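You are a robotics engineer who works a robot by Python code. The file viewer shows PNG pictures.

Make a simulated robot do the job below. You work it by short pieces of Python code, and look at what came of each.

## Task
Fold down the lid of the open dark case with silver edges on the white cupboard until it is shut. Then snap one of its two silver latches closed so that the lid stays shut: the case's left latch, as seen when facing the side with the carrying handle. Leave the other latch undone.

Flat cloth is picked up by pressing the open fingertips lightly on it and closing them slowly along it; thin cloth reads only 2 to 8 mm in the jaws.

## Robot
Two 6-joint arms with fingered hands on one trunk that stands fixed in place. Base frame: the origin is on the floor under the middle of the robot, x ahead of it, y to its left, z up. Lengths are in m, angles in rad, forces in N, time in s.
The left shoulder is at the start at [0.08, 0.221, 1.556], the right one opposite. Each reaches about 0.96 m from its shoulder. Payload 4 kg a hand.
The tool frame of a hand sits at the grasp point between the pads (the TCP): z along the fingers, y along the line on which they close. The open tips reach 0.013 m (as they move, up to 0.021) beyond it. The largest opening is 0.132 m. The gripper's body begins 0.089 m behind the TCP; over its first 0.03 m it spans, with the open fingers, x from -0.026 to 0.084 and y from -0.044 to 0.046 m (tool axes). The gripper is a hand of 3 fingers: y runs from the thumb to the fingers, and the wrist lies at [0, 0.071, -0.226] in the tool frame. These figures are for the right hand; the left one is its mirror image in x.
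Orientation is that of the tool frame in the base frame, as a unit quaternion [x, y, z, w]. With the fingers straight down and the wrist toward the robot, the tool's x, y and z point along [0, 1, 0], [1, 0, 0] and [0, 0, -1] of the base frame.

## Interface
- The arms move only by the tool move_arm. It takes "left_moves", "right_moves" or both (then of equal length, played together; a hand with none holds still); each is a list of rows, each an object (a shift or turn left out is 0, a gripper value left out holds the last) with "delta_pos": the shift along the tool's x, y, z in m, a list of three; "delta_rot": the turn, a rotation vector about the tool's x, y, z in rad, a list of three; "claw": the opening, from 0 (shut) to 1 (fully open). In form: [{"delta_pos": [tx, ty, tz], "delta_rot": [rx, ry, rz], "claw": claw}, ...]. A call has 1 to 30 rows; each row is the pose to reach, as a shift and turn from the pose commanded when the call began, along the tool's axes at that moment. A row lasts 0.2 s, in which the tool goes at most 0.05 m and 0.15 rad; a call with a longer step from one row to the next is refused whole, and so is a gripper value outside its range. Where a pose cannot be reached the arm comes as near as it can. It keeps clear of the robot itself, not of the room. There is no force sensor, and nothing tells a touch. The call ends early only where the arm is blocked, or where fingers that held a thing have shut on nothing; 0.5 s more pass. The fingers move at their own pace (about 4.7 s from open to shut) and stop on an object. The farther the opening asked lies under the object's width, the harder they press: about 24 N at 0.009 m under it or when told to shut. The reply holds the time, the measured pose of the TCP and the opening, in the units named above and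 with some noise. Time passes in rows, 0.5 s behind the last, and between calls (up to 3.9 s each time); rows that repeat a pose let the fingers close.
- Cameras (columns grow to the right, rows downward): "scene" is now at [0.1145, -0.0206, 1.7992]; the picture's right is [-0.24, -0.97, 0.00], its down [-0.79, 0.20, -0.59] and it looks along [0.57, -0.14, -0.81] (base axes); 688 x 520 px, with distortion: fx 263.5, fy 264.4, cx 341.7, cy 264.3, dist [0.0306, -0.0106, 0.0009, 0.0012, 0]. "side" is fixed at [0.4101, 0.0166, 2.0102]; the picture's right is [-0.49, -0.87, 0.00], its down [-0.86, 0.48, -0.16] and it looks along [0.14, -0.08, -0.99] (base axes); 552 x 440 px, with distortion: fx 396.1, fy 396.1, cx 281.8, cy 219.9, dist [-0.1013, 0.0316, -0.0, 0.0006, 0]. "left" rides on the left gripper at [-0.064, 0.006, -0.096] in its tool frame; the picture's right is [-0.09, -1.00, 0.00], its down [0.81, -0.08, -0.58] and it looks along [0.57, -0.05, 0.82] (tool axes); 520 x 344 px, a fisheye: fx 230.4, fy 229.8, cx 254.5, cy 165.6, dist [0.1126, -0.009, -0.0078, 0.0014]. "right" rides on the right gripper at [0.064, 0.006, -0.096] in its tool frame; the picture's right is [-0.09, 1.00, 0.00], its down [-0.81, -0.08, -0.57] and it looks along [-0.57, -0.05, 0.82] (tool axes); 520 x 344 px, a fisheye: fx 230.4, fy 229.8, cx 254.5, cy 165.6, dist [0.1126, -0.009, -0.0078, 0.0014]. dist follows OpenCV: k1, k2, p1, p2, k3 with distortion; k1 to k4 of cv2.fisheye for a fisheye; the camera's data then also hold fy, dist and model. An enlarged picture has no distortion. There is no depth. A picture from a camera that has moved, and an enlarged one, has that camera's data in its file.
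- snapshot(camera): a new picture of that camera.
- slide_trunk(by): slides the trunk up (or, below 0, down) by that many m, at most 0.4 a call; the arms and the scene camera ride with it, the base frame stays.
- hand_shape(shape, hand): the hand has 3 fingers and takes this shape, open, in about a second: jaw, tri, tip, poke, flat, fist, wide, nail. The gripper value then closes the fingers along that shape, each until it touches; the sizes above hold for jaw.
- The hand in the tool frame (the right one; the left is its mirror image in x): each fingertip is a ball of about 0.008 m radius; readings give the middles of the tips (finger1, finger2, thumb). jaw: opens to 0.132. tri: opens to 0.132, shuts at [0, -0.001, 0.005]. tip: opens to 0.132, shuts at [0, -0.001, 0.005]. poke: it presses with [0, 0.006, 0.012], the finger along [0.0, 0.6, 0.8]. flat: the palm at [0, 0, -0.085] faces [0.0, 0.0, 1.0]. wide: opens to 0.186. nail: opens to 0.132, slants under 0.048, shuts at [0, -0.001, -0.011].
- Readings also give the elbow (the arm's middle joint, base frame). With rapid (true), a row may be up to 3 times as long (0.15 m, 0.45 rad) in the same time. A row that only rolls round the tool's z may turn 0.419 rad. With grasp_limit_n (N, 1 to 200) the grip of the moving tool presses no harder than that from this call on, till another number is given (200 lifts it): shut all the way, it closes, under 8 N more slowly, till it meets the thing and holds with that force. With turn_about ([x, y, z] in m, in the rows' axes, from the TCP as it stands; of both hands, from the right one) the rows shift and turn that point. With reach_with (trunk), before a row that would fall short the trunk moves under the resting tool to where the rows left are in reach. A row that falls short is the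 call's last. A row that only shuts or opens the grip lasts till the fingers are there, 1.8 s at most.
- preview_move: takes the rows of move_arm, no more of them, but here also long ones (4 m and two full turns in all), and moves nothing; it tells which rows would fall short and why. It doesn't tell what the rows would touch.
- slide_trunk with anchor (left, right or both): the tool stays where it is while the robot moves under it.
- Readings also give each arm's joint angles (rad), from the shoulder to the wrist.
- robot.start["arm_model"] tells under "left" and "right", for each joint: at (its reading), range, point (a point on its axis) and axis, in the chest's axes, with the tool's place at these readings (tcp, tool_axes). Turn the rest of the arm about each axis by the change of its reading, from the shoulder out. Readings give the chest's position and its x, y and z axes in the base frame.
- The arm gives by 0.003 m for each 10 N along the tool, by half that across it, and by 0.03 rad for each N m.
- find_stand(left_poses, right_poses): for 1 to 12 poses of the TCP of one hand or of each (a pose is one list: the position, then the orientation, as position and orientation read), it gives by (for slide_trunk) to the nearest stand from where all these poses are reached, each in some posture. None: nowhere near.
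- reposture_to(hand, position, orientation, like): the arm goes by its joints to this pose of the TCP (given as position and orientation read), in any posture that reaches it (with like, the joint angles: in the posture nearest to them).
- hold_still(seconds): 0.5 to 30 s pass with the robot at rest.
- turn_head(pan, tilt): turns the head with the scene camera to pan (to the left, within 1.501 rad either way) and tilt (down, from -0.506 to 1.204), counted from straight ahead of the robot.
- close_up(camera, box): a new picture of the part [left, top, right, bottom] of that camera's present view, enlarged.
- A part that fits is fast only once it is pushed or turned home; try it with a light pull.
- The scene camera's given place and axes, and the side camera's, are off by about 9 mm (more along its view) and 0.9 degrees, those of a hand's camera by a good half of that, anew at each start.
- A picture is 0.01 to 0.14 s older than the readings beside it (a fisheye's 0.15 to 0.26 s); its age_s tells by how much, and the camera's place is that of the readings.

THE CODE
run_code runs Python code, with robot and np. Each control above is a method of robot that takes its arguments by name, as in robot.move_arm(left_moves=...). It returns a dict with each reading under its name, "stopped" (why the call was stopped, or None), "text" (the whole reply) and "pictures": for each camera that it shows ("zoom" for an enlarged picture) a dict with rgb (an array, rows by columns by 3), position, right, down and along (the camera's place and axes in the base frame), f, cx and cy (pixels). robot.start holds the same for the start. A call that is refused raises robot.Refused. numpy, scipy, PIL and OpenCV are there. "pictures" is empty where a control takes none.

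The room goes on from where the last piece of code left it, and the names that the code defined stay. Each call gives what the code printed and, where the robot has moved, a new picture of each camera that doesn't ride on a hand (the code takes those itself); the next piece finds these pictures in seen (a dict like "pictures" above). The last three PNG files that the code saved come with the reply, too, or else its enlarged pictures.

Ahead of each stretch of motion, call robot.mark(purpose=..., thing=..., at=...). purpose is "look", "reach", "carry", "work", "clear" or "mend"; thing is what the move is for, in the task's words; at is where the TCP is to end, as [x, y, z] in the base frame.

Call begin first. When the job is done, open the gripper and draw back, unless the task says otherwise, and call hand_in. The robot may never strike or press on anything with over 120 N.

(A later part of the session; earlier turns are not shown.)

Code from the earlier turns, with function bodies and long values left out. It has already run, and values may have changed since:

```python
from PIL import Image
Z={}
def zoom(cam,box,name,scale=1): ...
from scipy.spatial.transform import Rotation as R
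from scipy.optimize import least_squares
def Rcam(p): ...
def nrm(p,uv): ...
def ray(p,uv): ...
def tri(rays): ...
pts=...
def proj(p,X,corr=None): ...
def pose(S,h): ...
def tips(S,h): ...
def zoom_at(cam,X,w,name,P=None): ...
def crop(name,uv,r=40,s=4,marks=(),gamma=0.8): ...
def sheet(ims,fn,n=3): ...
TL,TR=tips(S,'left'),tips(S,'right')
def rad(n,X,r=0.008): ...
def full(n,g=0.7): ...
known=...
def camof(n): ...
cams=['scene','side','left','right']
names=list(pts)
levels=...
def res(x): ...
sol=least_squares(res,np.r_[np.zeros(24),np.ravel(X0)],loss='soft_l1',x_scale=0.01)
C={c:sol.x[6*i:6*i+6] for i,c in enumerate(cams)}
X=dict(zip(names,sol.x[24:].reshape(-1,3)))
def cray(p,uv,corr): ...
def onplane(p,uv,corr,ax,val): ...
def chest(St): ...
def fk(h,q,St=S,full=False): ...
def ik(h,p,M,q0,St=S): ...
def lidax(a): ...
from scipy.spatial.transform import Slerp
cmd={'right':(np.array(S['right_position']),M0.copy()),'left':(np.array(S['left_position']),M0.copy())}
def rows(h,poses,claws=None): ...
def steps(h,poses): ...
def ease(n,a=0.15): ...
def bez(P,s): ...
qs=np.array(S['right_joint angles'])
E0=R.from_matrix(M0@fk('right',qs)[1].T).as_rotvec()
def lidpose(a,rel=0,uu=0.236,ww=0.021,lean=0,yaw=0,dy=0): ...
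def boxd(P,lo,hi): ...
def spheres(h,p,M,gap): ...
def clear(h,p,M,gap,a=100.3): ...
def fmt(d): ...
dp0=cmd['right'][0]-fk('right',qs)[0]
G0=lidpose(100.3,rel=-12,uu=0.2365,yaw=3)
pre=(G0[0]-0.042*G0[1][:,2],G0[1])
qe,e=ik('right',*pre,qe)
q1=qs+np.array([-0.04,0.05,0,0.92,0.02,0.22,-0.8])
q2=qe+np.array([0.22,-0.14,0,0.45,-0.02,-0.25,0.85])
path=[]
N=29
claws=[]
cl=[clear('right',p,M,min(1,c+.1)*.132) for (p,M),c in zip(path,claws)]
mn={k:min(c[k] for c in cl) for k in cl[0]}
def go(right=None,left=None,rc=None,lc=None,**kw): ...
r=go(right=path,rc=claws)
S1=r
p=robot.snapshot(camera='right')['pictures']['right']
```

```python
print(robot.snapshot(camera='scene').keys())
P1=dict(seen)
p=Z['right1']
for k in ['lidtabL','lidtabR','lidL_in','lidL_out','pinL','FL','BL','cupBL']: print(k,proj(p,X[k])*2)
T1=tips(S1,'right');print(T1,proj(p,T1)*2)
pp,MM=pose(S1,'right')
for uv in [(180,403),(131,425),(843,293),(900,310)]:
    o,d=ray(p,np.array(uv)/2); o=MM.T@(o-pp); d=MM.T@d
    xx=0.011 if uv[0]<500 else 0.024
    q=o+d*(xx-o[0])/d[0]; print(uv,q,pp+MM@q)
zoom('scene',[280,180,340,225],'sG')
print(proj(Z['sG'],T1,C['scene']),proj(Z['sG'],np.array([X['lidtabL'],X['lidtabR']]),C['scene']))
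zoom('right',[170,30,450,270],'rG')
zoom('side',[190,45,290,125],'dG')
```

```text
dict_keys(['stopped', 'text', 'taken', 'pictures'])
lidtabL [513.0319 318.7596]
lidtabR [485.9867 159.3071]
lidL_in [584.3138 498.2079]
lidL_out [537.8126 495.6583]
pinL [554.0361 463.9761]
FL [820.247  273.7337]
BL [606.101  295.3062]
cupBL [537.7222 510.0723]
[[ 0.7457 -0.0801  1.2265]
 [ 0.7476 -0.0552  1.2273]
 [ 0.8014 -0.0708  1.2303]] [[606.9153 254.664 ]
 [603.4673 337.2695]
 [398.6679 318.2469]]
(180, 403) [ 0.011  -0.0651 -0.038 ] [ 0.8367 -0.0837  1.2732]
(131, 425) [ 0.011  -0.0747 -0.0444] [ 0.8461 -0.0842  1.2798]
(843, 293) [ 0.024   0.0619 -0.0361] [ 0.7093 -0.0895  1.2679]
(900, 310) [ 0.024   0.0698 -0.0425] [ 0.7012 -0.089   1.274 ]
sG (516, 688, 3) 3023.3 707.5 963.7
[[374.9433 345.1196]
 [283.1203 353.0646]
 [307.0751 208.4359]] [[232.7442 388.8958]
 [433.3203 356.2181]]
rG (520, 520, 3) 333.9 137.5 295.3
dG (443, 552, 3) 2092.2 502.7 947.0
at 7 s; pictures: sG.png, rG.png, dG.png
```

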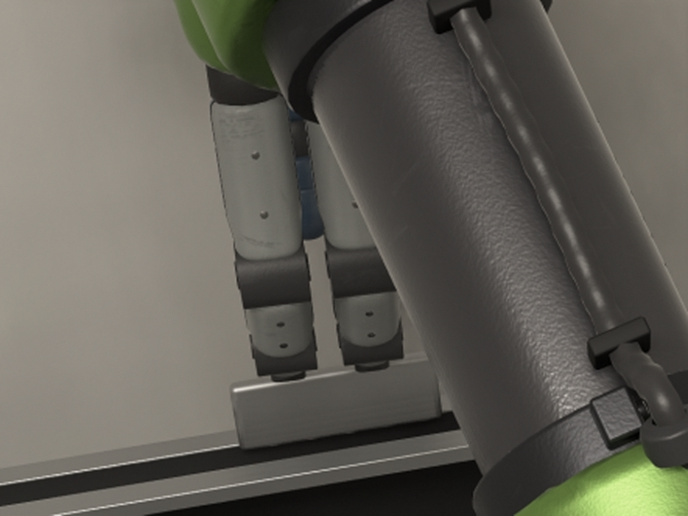

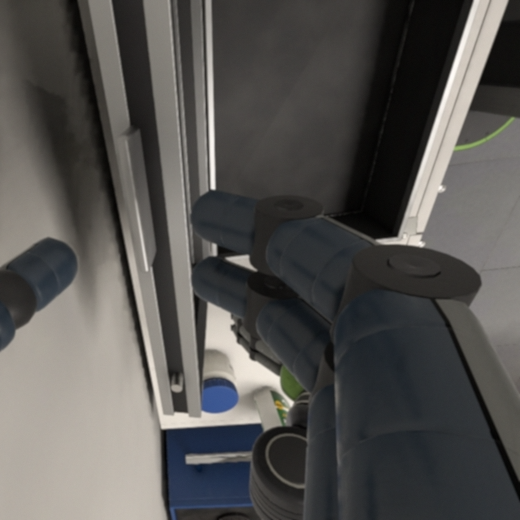

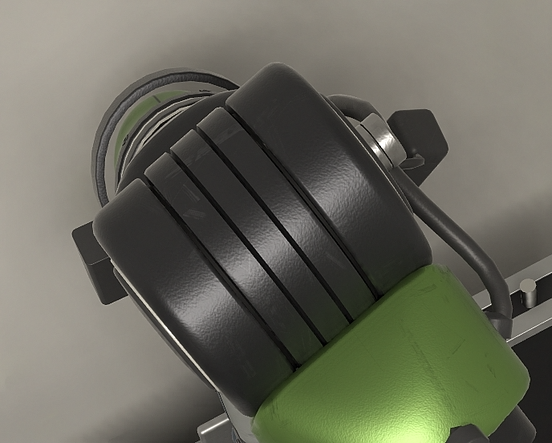

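```python
h2=lambda a,b:((a-.5)/2,(b-.5)/2)
known+= [('right1',h2(614,222),T1[0]),('right1',h2(613,308),T1[1]),('right1',h2(394,286),T1[2]),
 ('right0',h2(800,216),TR[0]),('right0',h2(780,296),TR[1]),('right0',h2(229,305),TR[2]),
 ('left0',h2(243,245),TL[0]),('left0',h2(258,316),TL[1]),('left0',h2(768,325),TL[2])]
pts['lidL_in'].append(('rG',(201,416)));pts['lidL_out'].append(('rG',(163,414)));pts['pinL'].append(('rG',(177,387)))
pts['cupBL'].append(('rG',(161,429)));pts['lidtabL'].append(('rG',(147,269)));pts['lidtabR'].append(('rG',(127,137)))
sol=least_squares(res,sol.x,loss='soft_l1',x_scale=0.01)
C={c:sol.x[6*i:6*i+6] for i,c in enumerate(cams)}; X=dict(zip(names,sol.x[24:].reshape(-1,3)))
cov=np.linalg.inv(sol.jac.T@sol.jac); sd=np.sqrt(np.diag(cov))[24:].reshape(-1,3)
print(sol.cost,C)
for k,s in zip(names,sd): print(k,X[k],s,[ (proj(Z[n],X[k],C[camof(n)])-uv).round(1).tolist() for n,uv in pts[k]])
for n,uv,Xk in known: print(n,(proj(Z[n],Xk,C[camof(n)])-uv))
sheet([crop('rG',(130,140),30,6),crop('rG',(150,260),30,6),crop('rG',(180,400),30,6)],'k.png')
```

```text
73.55836108437255 {'scene': array([ 0.0041, -0.0067, -0.0079,  0.0024, -0.0009,  0.0062]), 'side': array([-0.0039, -0.0022, -0.0006,  0.0004,  0.0049, -0.0115]), 'left': array([ 0.0005, -0.001 ,  0.0037, -0.0017,  0.0023, -0.0045]), 'right': array([ 0.0002,  0.012 ,  0.0017, -0.0015,  0.0081,  0.0057])}
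FL [0.4887 0.0995 0.9597] [0.0008 0.0007 0.0017] [[-0.3, -0.2], [0.1, -0.0]]
FR [ 0.4887 -0.2388  0.9598] [0.0008 0.0009 0.0017] [[0.1, 1.0], [-0.1, -1.0]]
tabL_out [0.4625 0.1014 0.9464] [0.0011 0.0009 0.0029] [[1.8, -0.4], [-2.2, 1.5]]
tabL_in [0.4624 0.0821 0.939 ] [0.0009 0.0008 0.0024] [[0.2, -0.1], [-0.2, 0.2]]
tabR_out [ 0.4627 -0.2406  0.9474] [0.0009 0.001  0.0025] [[0.5, -0.2], [-0.7, 0.3]]
tabR_in [ 0.4626 -0.2216  0.9388] [0.0009 0.001  0.0025] [[-0.5, 0.1], [0.6, -0.3]]
pinL [0.7647 0.0545 1.1863] [0.0008 0.0008 0.001 ] [[-0.3, 0.1], [0.4, -0.0], [-0.3, 0.3]]
lidL_in [0.7503 0.0994 1.1783] [0.001  0.0008 0.001 ] [[0.0, -0.2], [0.6, 0.6], [-1.2, 0.3]]
lidL_out [0.7776 0.0998 1.1736] [0.001  0.0008 0.001 ] [[-0.3, 0.1], [0.1, -0.2], [0.1, -0.2]]
lidtabL [ 0.7722 -0.0412  1.1941] [0.0013 0.001  0.002 ] [[0.1, 1.1], [0.8, -1.0], [-0.3, 1.6]]
lidtabR [ 0.7721 -0.0995  1.1941] [0.0011 0.0009 0.002 ] [[1.6, 0.7], [-0.1, -0.9], [0.1, 1.8]]
BL [0.708  0.0994 0.9596] [0.0011 0.0007 0.0017] [[-0.4, -0.5], [0.5, 0.5]]
BR [ 0.708  -0.2389  0.9597] [0.0012 0.0008 0.0017] [[0.2, 0.2], [-0.3, -0.3]]
lidR_in [ 0.7502 -0.239   1.1784] [0.0011 0.0008 0.0011] [[0.0, -0.2], [-0.3, 0.4]]
cupFR [ 0.4095 -0.2979  0.8657] [0.001  0.0013 0.003 ] [[-0.4, -0.4], [0.9, 0.6]]
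lidBL [0.7116 0.0994 0.9624] [0.0011 0.0007 0.0015] [[0.4, -0.6], [-0.2, 0.8]]
lidBR [ 0.7117 -0.2391  0.9625] [0.0012 0.0008 0.0016] [[-0.1, 0.5], [0.0, -0.5]]
floorBL [0.7029 0.0947 0.8788] [0.0015 0.0008 0.0027] [[-0.4, 0.1], [0.4, -0.3]]
floorBR [ 0.703  -0.2344  0.8788] [0.0018 0.001  0.0028] [[-0.0, -0.0]]
lidR_out [ 0.7775 -0.2391  1.1735] [0.0011 0.0008 0.0011] [[-0.1, -0.1], [0.2, 0.1]]
pinR [ 0.7647 -0.1938  1.1863] [0.001  0.0008 0.0011] [[0.2, 0.0], [-0.4, 0.1]]
cupBR [ 0.8251 -0.2974  0.8657] [0.0025 0.0013 0.003 ] [[-0.1, -0.2]]
cupBL [0.8248 0.5935 0.8659] [0.0025 0.0026 0.003 ] [[0.5, 0.7], [-0.2, 0.7], [-3.0, -0.2]]
cupFL [0.409  0.5929 0.8658] [0.0019 0.0025 0.0031] [[-0.2, -0.3]]
hingeL0 [0.7109 0.0596 0.9597] [0.0026 0.0011 0.0049] [[-0.1, 0.0], [0.1, -0.1]]
hingeL1 [0.7096 0.0194 0.9617] [0.0026 0.0011 0.0049] [[-0.1, 0.0], [0.1, -0.1]]
hingeR1 [ 0.7094 -0.199   0.9607] [0.0028 0.0015 0.0051] [[-0.8, 0.2], [0.9, -0.5]]
pan [0.53   0.253  0.8757] [0.0009 0.001  0.0018] [[-0.3, 0.2], [-0.4, -0.7], [0.8, -0.7]]
pivL [0.48   0.0544 0.9375] [0.0017 0.0011 0.0051] [[-0.2, 0.1], [0.3, -0.2]]
pivR [ 0.4806 -0.1944  0.9348] [0.0018 0.0015 0.0054] [[0.4, -0.1], [-0.5, 0.3]]
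hooktipL [0.4846 0.0949 0.9577] [0.0017 0.0012 0.0049] [[0.4, -0.1], [-0.4, 0.4]]
hooktipR [ 0.4847 -0.2349  0.9575] [0.0018 0.0017 0.0051] [[-0.2, 0.0], [0.2, -0.1]]
sH [0.4697 2.709 ]
sH [-3.2379 -0.5863]
dH [-2.3765 -3.1656]
sHR [-1.7341  1.028 ]
sHR [ 1.4323 -0.4149]
dHR [-0.81   -2.0532]
dHR [ 1.8221 -5.5381]
right1 [-0.9587 -1.9851]
right1 [-2.4487 -0.2537]
right1 [0.0212 0.2417]
right0 [0.2344 0.1215]
right0 [1.8107 0.078 ]
right0 [5.6275 0.066 ]
left0 [-0.4034 -1.115 ]
left0 [1.3089 0.3786]
left0 [-0.0915  0.1016]
at 7 s; pictures: k.png
```

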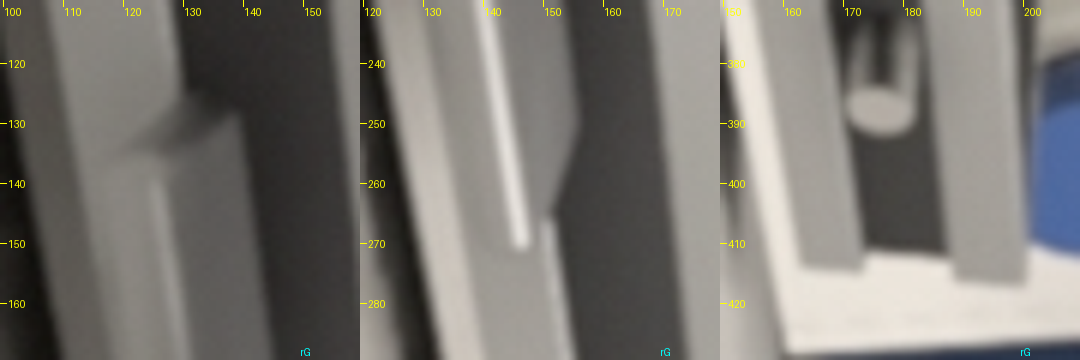

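```python
H=np.array([0.7112,-0.070,0.9588])
cmd['right']=(np.array(S1['right_position']),cmd['right'][1])
G0=lidpose(100.3,rel=-12,uu=0.2352,ww=0.0203,yaw=3.3)
print(G0)
def line(h,goal,n,a=0.3):
    p0,R0=cmd[h]; sl=Slerp([0,1],R.from_matrix([R0,goal[1]]))
    return [(p0+(goal[0]-p0)*s,sl(min(1,s)).as_matrix()) for s in ease(n,a)]
robot.mark(purpose='reach',thing='lid of the dark case',at=G0[0].tolist())
S2=go(right=line('right',G0,6),rc=np.linspace(0.25,0.16,6))
P1['scene']=robot.snapshot(camera='scene')['pictures']['scene']
zoom('scene',[285,192,333,228],'sG2')
zoom('right',[180,70,340,220],'rG2')
T2=tips(S2,'right');print(T2)
```

```text
(array([ 0.7731, -0.07  ,  1.1916]), array([[-0.0575, -0.9979,  0.0297],
       [-0.9983,  0.0576,  0.    ],
       [-0.0017, -0.0296, -0.9996]]))
clock: 8.9
left_position: [0.6001, 0.2209, 0.9402]
left_orientation: [0.708, 0.707, -0.001, -0.002]
left_finger_gap: 0.1319
left_shape: jaw
left_fingertips: [[-0.0119, 0.0745, 0.0056], [0.0117, 0.0737, 0.0052], [-0.0001, -0.0749, 0.0036]]
left_joint angles: [0.0, 0.681, 0.0, 0.646, 0.0, -2.023, 0.0]
left_elbow: [0.346, 0.2185, 1.2872]
right_position: [0.7725, -0.0692, 1.1905]
right_orientation: [-0.687, 0.727, -0.009, 0.01]
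right_finger_gap: 0.0218
right_shape: jaw
right_fingertips: [[0.0121, 0.0175, 0.005], [-0.0123, 0.0183, 0.0047], [-0.0004, -0.0191, 0.0025]]
right_joint angles: [-0.248, 0.812, 0.0, 1.141, -0.209, -1.255, -2.843]
right_elbow: [0.3687, -0.1494, 1.3247]
right joints allow a turn about the tool's z of: [1.222, 0.0]
trunk travel left (down, up): [-0.808, 0.032]
chest position: [0.0056, 0.0007, 1.5558]
chest axes: [[1.0, 0.0, -0.0037], [0.0, 1.0, -0.0004], [0.0037, 0.0004, 1.0]]
head pan, tilt: [-0.246, 0.942]
right err [-0.0006  0.0008 -0.0011] [0.0006 0.0028 0.001 ]
sG2 (516, 688, 3) 3783.0 812.9 1033.5
rG2 (520, 520, 3) 698.5 240.9 329.5
[[ 0.7545 -0.0803  1.185 ]
 [ 0.7551 -0.0559  1.1853]
 [ 0.7917 -0.0699  1.1885]]
at 9 s; pictures: scene, side, sG2.png, rG2.png
```

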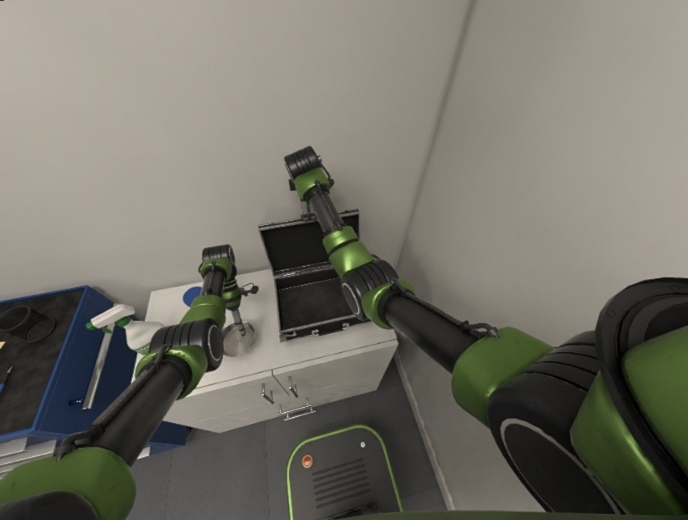

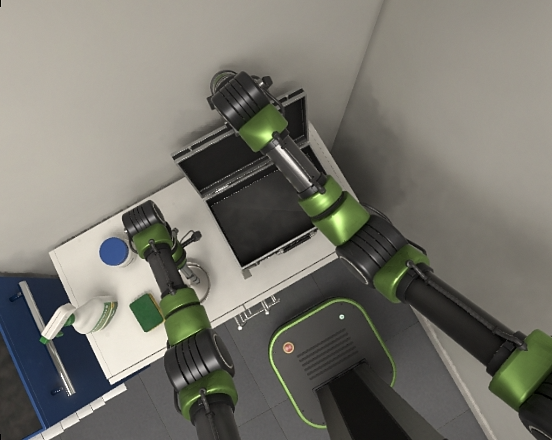

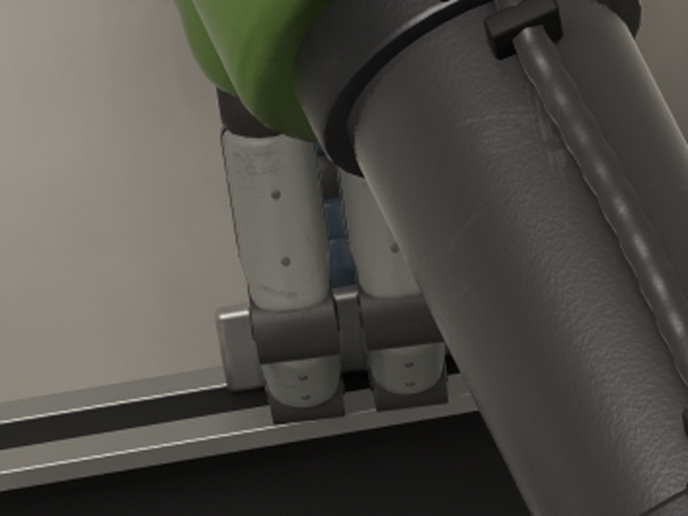

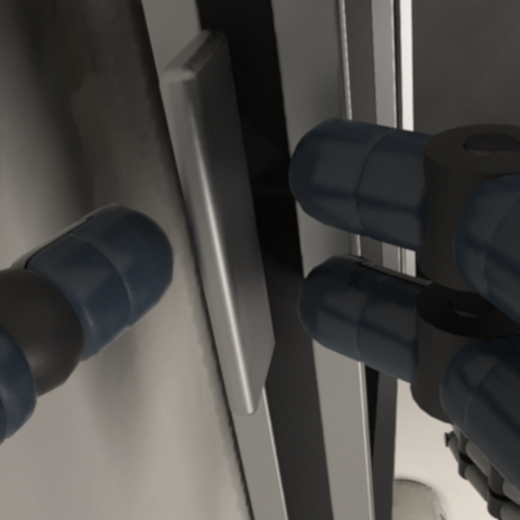

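```python
u,w=lidax(100.3)
def L(x): return np.array([(x-H)@u,x[1],(x-H)@w])
for nm,a,b in [('topR',(126,137),(186,76)),('topL',(147,270),(250,408)),('baseR',(139,128),(226,37)),('baseL',(156,250),(274,345))]:
    x,e=tri([cray(Z['rG'],a,C['right']),cray(Z['rG2'],b,C['right'])]); print(nm,x,L(x),e)
for k in ['lidtabL','lidtabR']: print(k,L(X[k]),proj(Z['rG2'],X[k],C['right']))
print([L(t) for t in T2],proj(Z['rG2'],T2,C['right']),[rad('rG2',t) for t in T2])
```

```text
topR [ 0.7714 -0.1043  1.217 ] [ 0.2648 -0.1043  0.013 ] [0.0007, 0.0007]
topL [ 0.7729 -0.0442  1.1981] [ 0.2465 -0.0442  0.0179] [0.0011, 0.0011]
baseR [ 0.7677 -0.104   1.2019] [ 0.2493 -0.104   0.0121] [0.0009, 0.0009]
baseL [ 0.7681 -0.0465  1.1841] [ 0.2319 -0.0465  0.0157] [0.0012, 0.0012]
lidtabL [ 0.2424 -0.0412  0.018 ] [262.2421 405.4256]
lidtabR [ 0.2424 -0.0995  0.0179] [205.9545  67.365 ]
[array([ 0.2303, -0.0803,  0.0021]), array([ 0.2307, -0.0559,  0.0026]), array([ 0.2404, -0.0699,  0.0381])] [[344.8311 163.1168]
 [350.0282 298.2098]
 [120.6536 262.2768]] [np.float64(49.854241791694186), np.float64(44.43574065440982), np.float64(46.916060056769204)]
at 9 s; pictures: none, as the robot has not moved
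```

```python
pts['lidtabL'].append(('rG2',(250,407)));pts['lidtabR'].append(('rG2',(186,76)))
known=[k for k in known if k[0] not in('right0','left0')]
known+=[('rG2',(340,168),T2[0]),('rG2',(345,302),T2[1]),('rG2',(124,256),T2[2])]
grp={'right1':0,'rG':0,'rG2':1,'left0':2}
NG=3
def res2(x):
    Cc={c:x[6*i:6*i+6] for i,c in enumerate(cams)}
    n3=3*len(names); Xx=dict(zip(names,x[24:24+n3].reshape(-1,3))); G=x[24+n3:].reshape(-1,6)
    r=[]
    for c in cams:
        s=1 if c in('scene','side') else .6
        r+=list(Cc[c]/(s*np.array([.009,.009,.009,.005,.005,.008])))
    r+=list((G/np.array([.003,.003,.003,.001,.001,.001])).ravel())
    for k in names:
        for n,uv in pts[k]:
            sg=max(1.0,Z[n]['f']*0.0004)
            if k[:3] in('piv','hin','hoo') or k[:6]=='lidtab': sg*=3
            r+=list((proj(Z[n],Xx[k],Cc[camof(n)]+(G[grp[n]] if n in grp else 0))-uv)/sg)
    for n,uv,Xk in known: r+=list((proj(Z[n],Xk,Cc[camof(n)])-uv)/(Z[n]['f']*(0.0012 if n[0] in 'sd' else 0.008)))
    for Lv in levels:
        zs=np.array([Xx[k][2] for k in Lv]); r+=list((zs-zs.mean())/0.0005)
    r+=list((Xx['FL']-Xx['FR']-Xx['BL']+Xx['BR'])/0.0005)
    r+=list((Xx['FL']-Xx['FR']-Xx['lidL_in']+Xx['lidR_in'])/0.0005)
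    r+=list((Xx['cupFL']-Xx['cupFR']-Xx['cupBL']+Xx['cupBR'])/0.001)
    r.append((np.linalg.norm(Xx['FL']-Xx['BL'])-np.linalg.norm(Xx['lidL_in']-Xx['lidBL']))/0.0005)
    return np.array(r)
sol2=least_squares(res2,np.r_[sol.x,np.zeros(6*NG)],loss='soft_l1',x_scale=0.01)
C={c:sol2.x[6*i:6*i+6] for i,c in enumerate(cams)}; X=dict(zip(names,sol2.x[24:24+3*len(names)].reshape(-1,3)))
print(sol2.cost,C,sol2.x[-18:].reshape(3,6))
for k in names: print(k,X[k])
```

```text
17.081022992022042 {'scene': array([ 0.0038, -0.0058, -0.0076,  0.0015, -0.0014,  0.0052]), 'side': array([-0.0042, -0.0015, -0.0003, -0.0009,  0.0036, -0.0132]), 'left': array([-0.0007, -0.0003,  0.0002, -0.0004,  0.0011,  0.0005]), 'right': array([ 0.0012, -0.0016, -0.0009, -0.    ,  0.0078,  0.0059])} [[ 0.0004 -0.0011 -0.0001 -0.0009  0.0004  0.0006]
 [ 0.0003  0.0003  0.0002  0.0004 -0.0004 -0.0002]
 [-0.0002 -0.0001  0.0001 -0.      0.0001  0.    ]]
FL [0.4899 0.1002 0.9572]
FR [ 0.4898 -0.2395  0.9573]
tabL_out [0.4637 0.1021 0.944 ]
tabL_in [0.4636 0.0827 0.9366]
tabR_out [ 0.4637 -0.2414  0.9448]
tabR_in [ 0.4636 -0.2222  0.9363]
pinL [0.7672 0.0549 1.1847]
lidL_in [0.7528 0.1    1.1766]
lidL_out [0.7803 0.1003 1.1718]
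lidtabL [ 0.7742 -0.0412  1.193 ]
lidtabR [ 0.7742 -0.0993  1.1933]
BL [0.7101 0.0999 0.9572]
BR [ 0.71   -0.2397  0.9572]
lidR_in [ 0.7526 -0.2398  1.1766]
cupFR [ 0.4104 -0.2992  0.862 ]
lidBL [0.7138 0.0999 0.9599]
lidBR [ 0.7137 -0.24    0.96  ]
floorBL [0.7049 0.0952 0.876 ]
floorBR [ 0.7049 -0.2353  0.876 ]
lidR_out [ 0.7799 -0.2399  1.1718]
pinR [ 0.7671 -0.1944  1.1848]
cupBR [ 0.8282 -0.2989  0.862 ]
cupBL [0.8284 0.5962 0.8621]
cupFL [0.4102 0.5959 0.862 ]
hingeL0 [0.713  0.06   0.9572]
hingeL1 [0.7117 0.0196 0.9592]
hingeR1 [ 0.7114 -0.1997  0.9582]
pan [0.5307 0.2536 0.8746]
pivL [0.4811 0.0549 0.9351]
pivR [ 0.4816 -0.1949  0.9322]
hooktipL [0.4859 0.0955 0.9553]
hooktipR [ 0.4858 -0.2356  0.9551]
at 9 s; pictures: none, as the robot has not moved
```

```python
H=np.array([0.7122,-0.070,0.9577])
G1=lidpose(100.0,rel=-11.7,uu=0.2345,ww=0.0206,yaw=3.3);print(G1[0],cmd['right'][0])
robot.mark(purpose='reach',thing='lid of the dark case',at=G1[0].tolist())
S3=go(right=[G1,G1],rc=[0.12,0.0],grasp_limit_n=12)
zoom('right',[180,70,340,220],'rG3')
def arc(a0,a1,n,e=0.15):
    out=[]
    for s in ease(n,e):
        a=a0+(a1-a0)*s; k=np.clip((a-78)/22,0,1)
        out.append(lidpose(a,rel=-11.7*k**1.7,uu=0.2345,ww=0.0206,yaw=3.3*np.clip((a-50)/35,0,1)))
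    return out
A=arc(100,8,30);print(steps('right',A))
print(robot.preview_move(right_moves=rows('right',arc(100,-0.5,30)))['text'])
```

```text
[ 0.7731 -0.07    1.1901] [ 0.7731 -0.07    1.1916]
clock: 10.7
left_position: [0.6004, 0.2208, 0.9401]
left_orientation: [0.708, 0.707, -0.001, -0.002]
left_finger_gap: 0.1319
left_shape: jaw
left_fingertips: [[-0.0119, 0.0745, 0.0056], [0.0117, 0.0737, 0.0052], [-0.0001, -0.0749, 0.0036]]
left_joint angles: [0.0, 0.681, 0.0, 0.648, 0.0, -2.025, 0.0]
left_elbow: [0.346, 0.2185, 1.2872]
right_position: [0.7715, -0.0706, 1.1885]
right_orientation: [-0.687, 0.727, -0.009, 0.009]
right_finger_gap: 0.0028
right_shape: jaw
right_fingertips: [[0.0123, 0.0081, 0.0046], [-0.012, 0.0089, 0.0046], [0.0, -0.0104, 0.0035]]
right_joint angles: [-0.248, 0.808, 0.0, 1.14, -0.209, -1.251, -2.843]
right_elbow: [0.3685, -0.148, 1.3235]
right joints allow a turn about the tool's z of: [1.222, 0.0]
trunk travel left (down, up): [-0.808, 0.032]
chest position: [0.0061, 0.0006, 1.5558]
chest axes: [[1.0, 0.0, -0.004], [0.0, 1.0, -0.0004], [0.004, 0.0004, 1.0]]
head pan, tilt: [-0.246, 0.942]
right err [-0.0016 -0.0006 -0.0016] [-0.0007  0.0042  0.001 ]
rG3 (520, 520, 3) 698.5 240.9 329.5
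(np.float64(0.01464337199667872), 0.06119605795386725)
every row is in reach
right fingertips at the last pose, as now bent (base frame): [[0.477, -0.082, 0.968], [0.477, -0.058, 0.967], [0.476, -0.07, 0.986]]
at 11 s; pictures: scene, side, rG3.png
```

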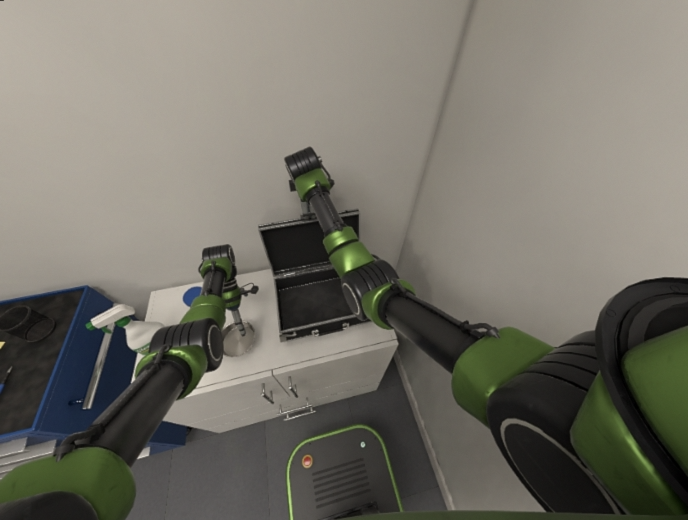

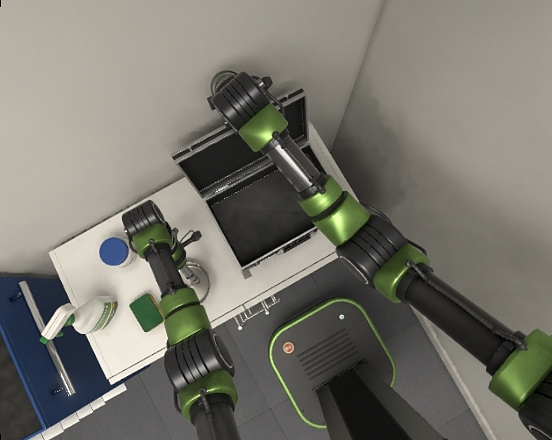

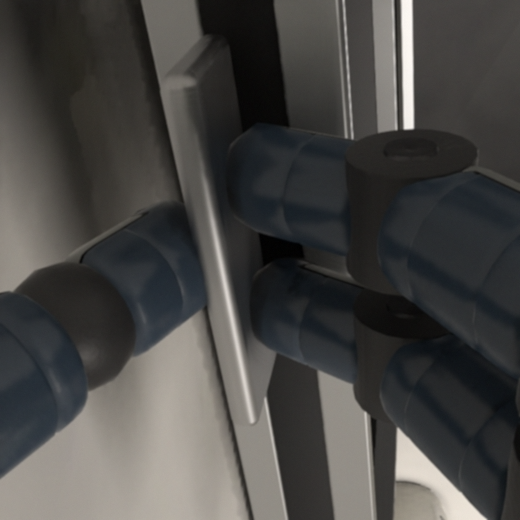

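```python
robot.mark(purpose='work',thing='lid of the dark case',at=A[-1][0].tolist())
S4=go(right=A)
zoom('right',[180,70,340,220],'rG4')
p=robot.snapshot(camera='right')['pictures']['right']; Z['right4']=p
Image.fromarray(p['rgb']).resize((1040,688),Image.LANCZOS).save('right4.png')
zoom('scene',[260,250,400,370],'s4')
```

```text
clock: 17.1
left_position: [0.5997, 0.2206, 0.9407]
left_orientation: [0.708, 0.707, -0.001, -0.002]
left_finger_gap: 0.1319
left_shape: jaw
left_fingertips: [[-0.0119, 0.0745, 0.0056], [0.0117, 0.0737, 0.0052], [-0.0001, -0.0749, 0.0036]]
left_joint angles: [0.0, 0.688, 0.0, 0.63, 0.0, -2.018, 0.0]
left_elbow: [0.3481, 0.2227, 1.2904]
right_position: [0.476, -0.0708, 1.0129]
right_orientation: [0.535, -0.533, 0.461, -0.465]
right_finger_gap: 0.001
right_shape: jaw
right_fingertips: [[0.0123, 0.0081, 0.0046], [-0.0116, 0.0081, 0.0045], [0.0, -0.0087, 0.0034]]
right_joint angles: [-0.747, -0.248, 0.0, 1.281, -2.503, -1.304, -0.644]
right_elbow: [0.0402, -0.2583, 1.1835]
right joints allow a turn about the tool's z of: [4.014, -0.349]
trunk travel left (down, up): [-0.808, 0.032]
chest position: [0.0037, 0.0, 1.5555]
chest axes: [[1.0, 0.0, -0.0024], [0.0, 1.0, -0.0002], [0.0024, 0.0002, 1.0]]
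head pan, tilt: [-0.246, 0.942]
right err [-0.0019 -0.0008  0.0015] [0.0024 0.0026 0.0058]
rG4 (520, 520, 3) 698.5 240.9 329.5
s4 (516, 688, 3) 1142.3 394.7 61.6
at 17 s; pictures: scene, side, rG4.png, right4.png, s4.png
```

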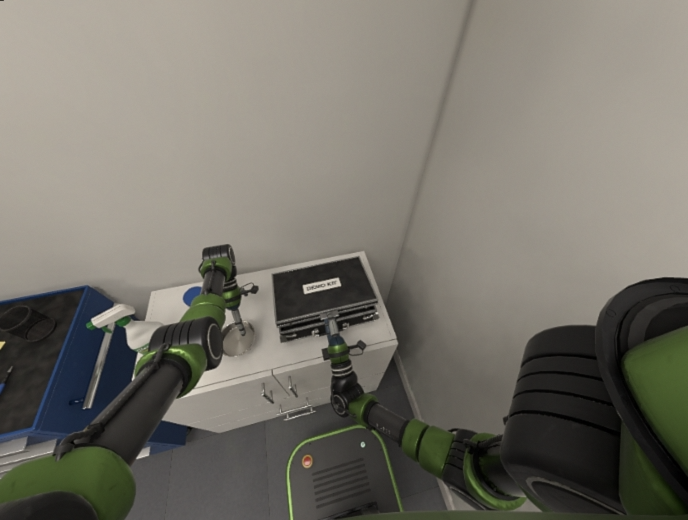

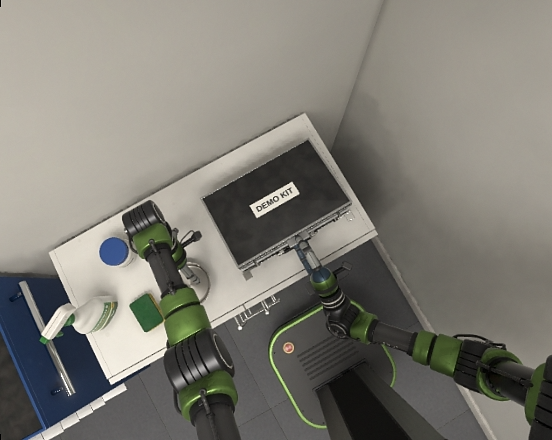

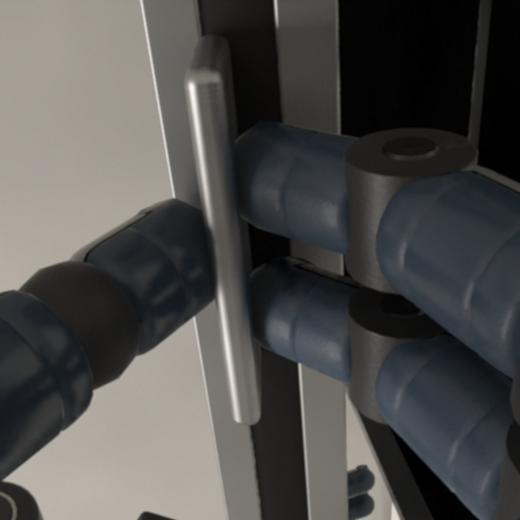

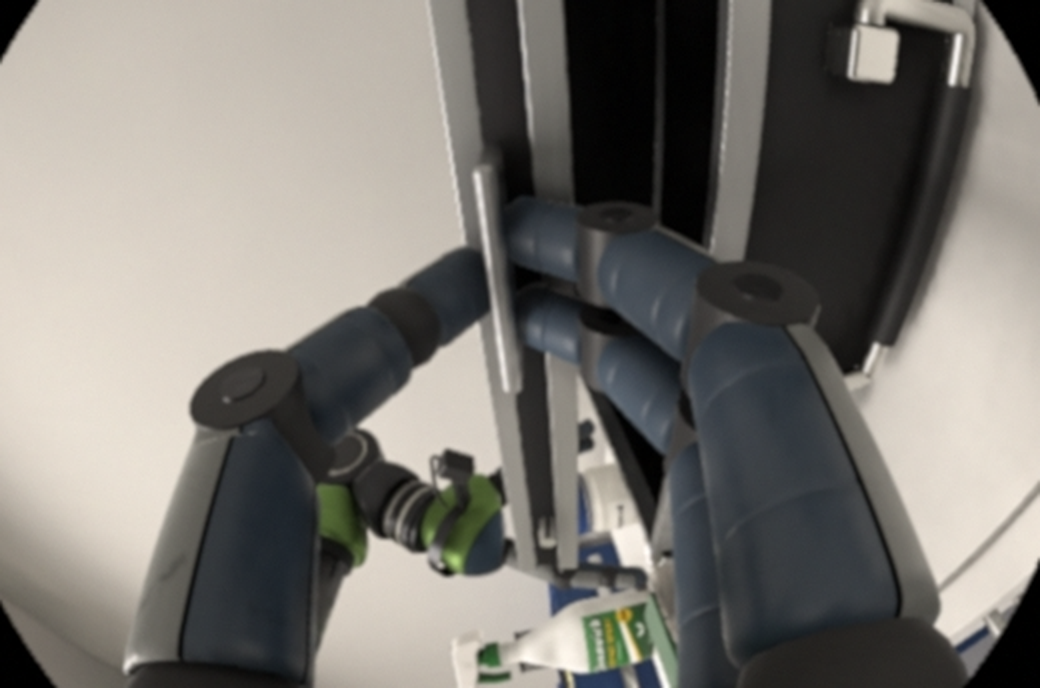

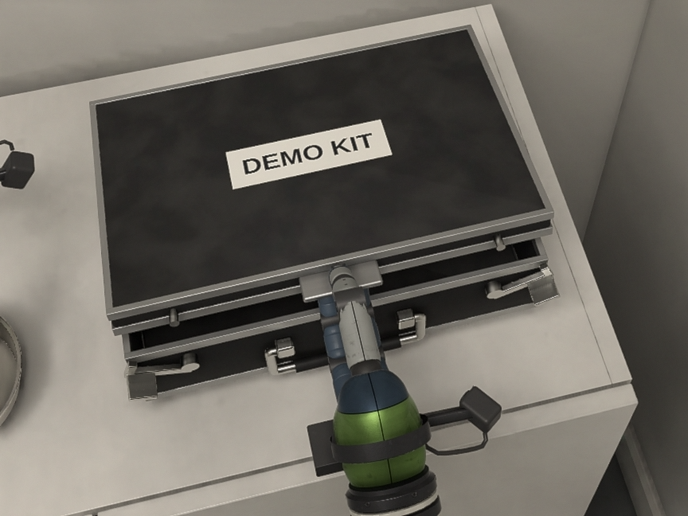

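```python
for v,(a,b) in {20:(563,731),100:(569,726),180:(574,719)}.items():
    l=onplane(Z['right4'],h2(a,v),C['right'],0,0.4915); bb=onplane(Z['right4'],h2(b,v),C['right'],0,0.4895); print(l,bb,l[2]-bb[2])
zoom('scene',[266,310,314,346],'sL4')
zoom('side',[228,250,278,290],'dL4')
print(proj(Z['sL4'],np.array([X['FL'],X['tabL_out'],X['tabL_in']]),C['scene']))
u,w=lidax(8.3); c=H+0.2226*u+0.001*w; c[1]=0.1001; print(proj(Z['sL4'],np.array([c,c+0.0277*w]),C['scene']))
```

```text
[ 0.4915 -0.1278  0.9931] [ 0.4895 -0.1275  0.9523] 0.040805084395238
[ 0.4915 -0.1097  0.9927] [ 0.4895 -0.108   0.9524] 0.04027433500873212
[ 0.4915 -0.09    0.9923] [ 0.4895 -0.0868  0.9524] 0.03994099672536
sL4 (516, 688, 3) 3789.3 1085.7 -651.8
dL4 (443, 552, 3) 4348.6 593.4 -331.1
[[189.132  319.2449]
 [203.1376 449.8329]
 [293.3685 442.2652]]
[[160.0695 252.8541]
 [133.6826 186.2887]]
at 17 s; pictures: sL4.png, dL4.png
```

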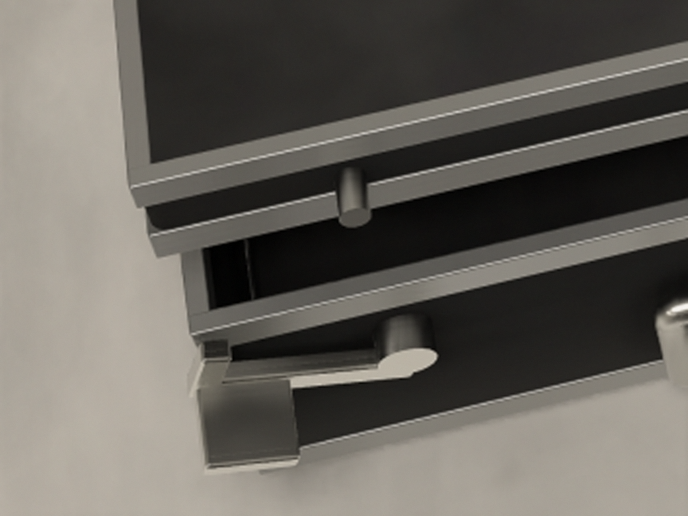

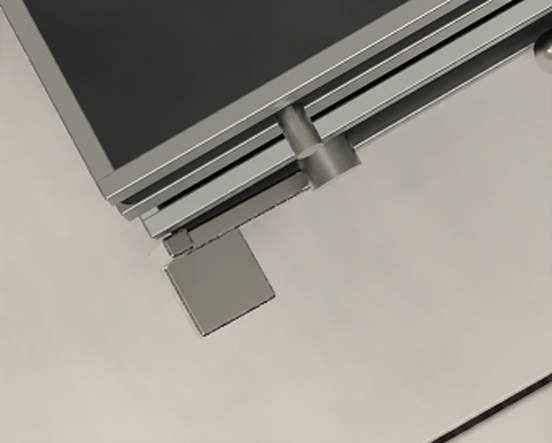

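```python
def t2(*obs): return tri([cray(Z[n],uv,C[camof(n)]) for n,uv in obs])
print('FL',t2(('sL4',(192,333)),('dL4',(153,238))))
print('lid bottom',t2(('sL4',(156,257)),('dL4',(129,220))))
print('lid top',t2(('sL4',(131,187)),('dL4',(107,199))))
print('tab',t2(('sL4',(298,457)),('dL4',(274,296))))
o,d=cray(Z['sL4'],(192,333),C['scene']); print(onplane(Z['sL4'],(192,333),C['scene'],2,0.9572),onplane(Z['dL4'],(153,238),C['side'],2,0.9572))
zoom('side',[325,200,375,240],'dR4');zoom('scene',[345,296,393,332],'sR4')
```

```text
FL (array([0.4854, 0.0996, 0.9597]), [0.0, 0.0])
lid bottom (array([0.4891, 0.1001, 0.9957]), [0.0003, 0.0003])
lid top (array([0.4935, 0.0998, 1.0235]), [0.0, 0.0])
tab (array([0.4599, 0.0821, 0.9364]), [0.0, 0.0])
[0.4865 0.0999 0.9572] [0.4856 0.0998 0.9572]
dR4 (443, 552, 3) 4334.1 -473.2 220.4
sR4 (516, 688, 3) 3783.0 -46.8 -451.1
at 17 s; pictures: dR4.png, sR4.png
```

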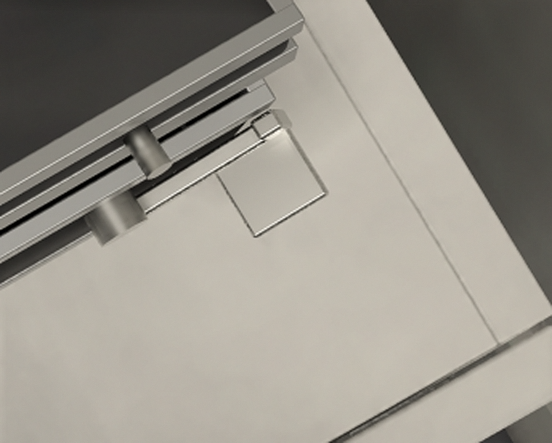

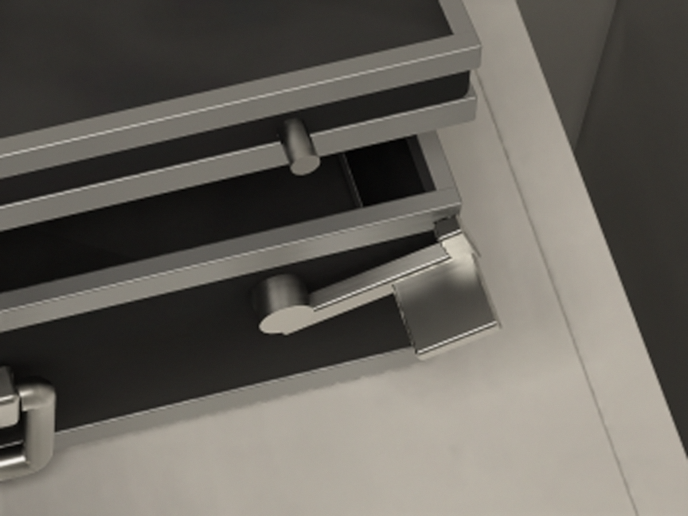

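```python
A=arc(8,-1.5,7,0.3)
robot.mark(purpose='work',thing='lid of the dark case',at=A[-1][0].tolist())
S5=go(right=A)
p=robot.snapshot(camera='right')['pictures']['right']; Z['right5']=p
Image.fromarray(p['rgb']).resize((1040,688),Image.LANCZOS).save('right5.png')
zoom('scene',[266,310,314,346],'sL5')
zoom('side',[228,250,278,290],'dL5')
```

```text
clock: 19.0
left_position: [0.6005, 0.2203, 0.9415]
left_orientation: [0.708, 0.707, -0.001, -0.002]
left_finger_gap: 0.1319
left_shape: jaw
left_fingertips: [[-0.0119, 0.0745, 0.0056], [0.0117, 0.0737, 0.0052], [-0.0001, -0.0749, 0.0036]]
left_joint angles: [0.0, 0.688, 0.0, 0.63, 0.0, -2.016, 0.0]
left_elbow: [0.3478, 0.2216, 1.2922]
right_position: [0.4699, -0.071, 0.9742]
right_orientation: [-0.492, 0.496, -0.506, 0.506]
right_finger_gap: 0.0012
right_shape: jaw
right_fingertips: [[0.0123, 0.0081, 0.0046], [-0.0116, 0.0081, 0.0045], [0.0, -0.0087, 0.0034]]
right_joint angles: [-0.74, -0.035, 0.0, 0.757, -2.604, -1.703, -0.464]
right_elbow: [0.0987, -0.2052, 1.1814]
right joints allow a turn about the tool's z of: [6.283, -0.349]
trunk travel left (down, up): [-0.808, 0.032]
chest position: [0.0036, 0.0004, 1.5556]
chest axes: [[1.0, 0.0, -0.0023], [0.0, 1.0, -0.0004], [0.0023, 0.0004, 1.0]]
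head pan, tilt: [-0.246, 0.942]
right err [-0.0023 -0.001   0.0022] [ 0.0041  0.0022 -0.0039]
sL5 (516, 688, 3) 3789.3 1085.7 -651.8
dL5 (443, 552, 3) 4348.6 593.4 -331.1
at 19 s; pictures: scene, side, right5.png, sL5.png, dL5.png
```

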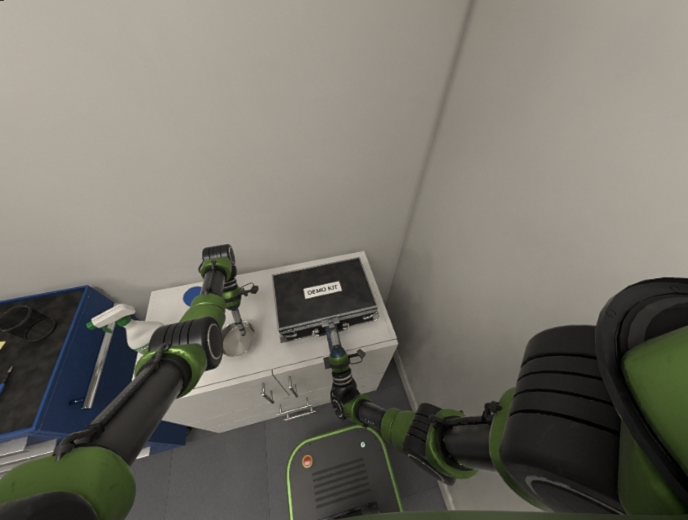

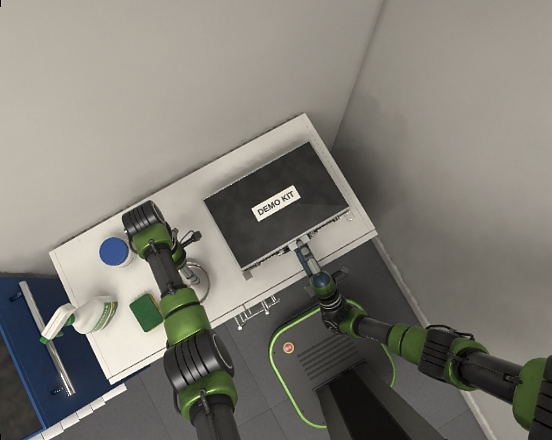

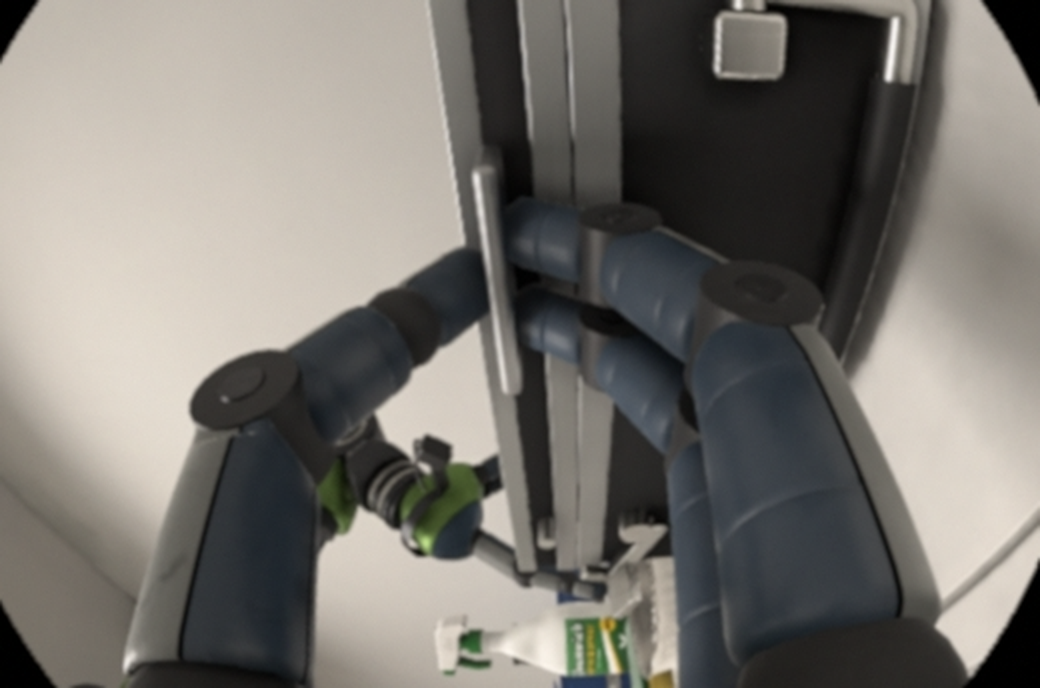

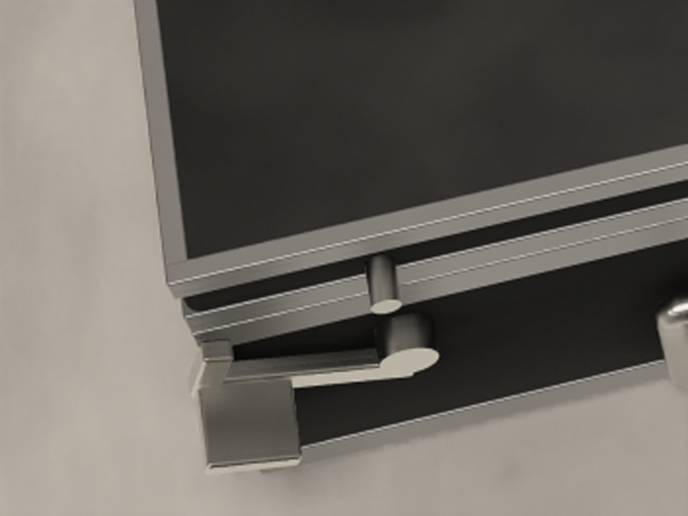

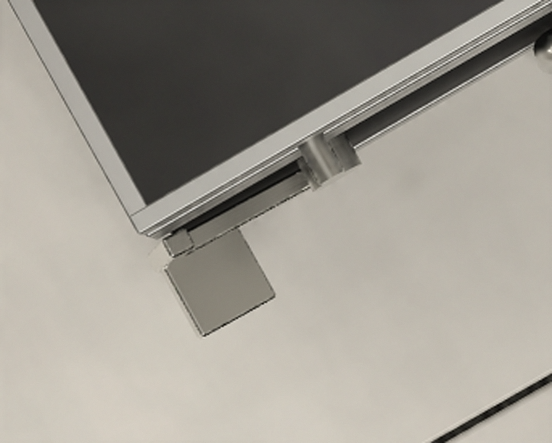

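```python
zoom('right',[255,235,345,325],'rL5')
robot.mark(purpose='reach',thing="the case's left latch",at=[0.46,0.102,0.925])
S6=robot.hand_shape(shape='poke',hand='left'); print(S6['text'])
p=robot.snapshot(camera='left')['pictures']['left']; Z['left6']=p
Image.fromarray(p['rgb']).resize((1040,688),Image.LANCZOS).save('left6.png')
zoom('right',[170,200,330,330],'rL6')
```

```text
rL5 (520, 520, 3) 1027.7 21.8 -317.1
clock: 20.6
left_position: [0.6005, 0.2203, 0.9415]
left_orientation: [0.708, 0.707, -0.001, -0.002]
left_finger_gap: 0.0
left_shape: poke
left_fingertips: [[-0.0114, 0.0136, -0.0202], [0.011, 0.0127, -0.0196], [0.0001, 0.0239, -0.0128]]
left_joint angles: [0.0, 0.689, 0.0, 0.628, 0.0, -2.016, 0.0]
left_elbow: [0.3478, 0.2216, 1.2922]
right_position: [0.4699, -0.071, 0.974]
right_orientation: [-0.494, 0.495, -0.505, 0.506]
right_finger_gap: 0.0012
right_shape: jaw
right_fingertips: [[0.0123, 0.0081, 0.0046], [-0.0116, 0.0081, 0.0045], [0.0, -0.0087, 0.0034]]
right_joint angles: [-0.74, -0.035, 0.0, 0.761, -2.604, -1.7, -0.466]
right_elbow: [0.0972, -0.2009, 1.1805]
trunk travel left (down, up): [-0.808, 0.032]
chest position: [0.0034, 0.0004, 1.5555]
chest axes: [[1.0, 0.0, -0.0021], [0.0, 1.0, -0.0005], [0.0021, 0.0005, 1.0]]
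head pan, tilt: [-0.246, 0.942]
rL6 (520, 520, 3) 638.1 275.5 -57.0
at 21 s; pictures: scene, side, rL5.png, left6.png, rL6.png
```

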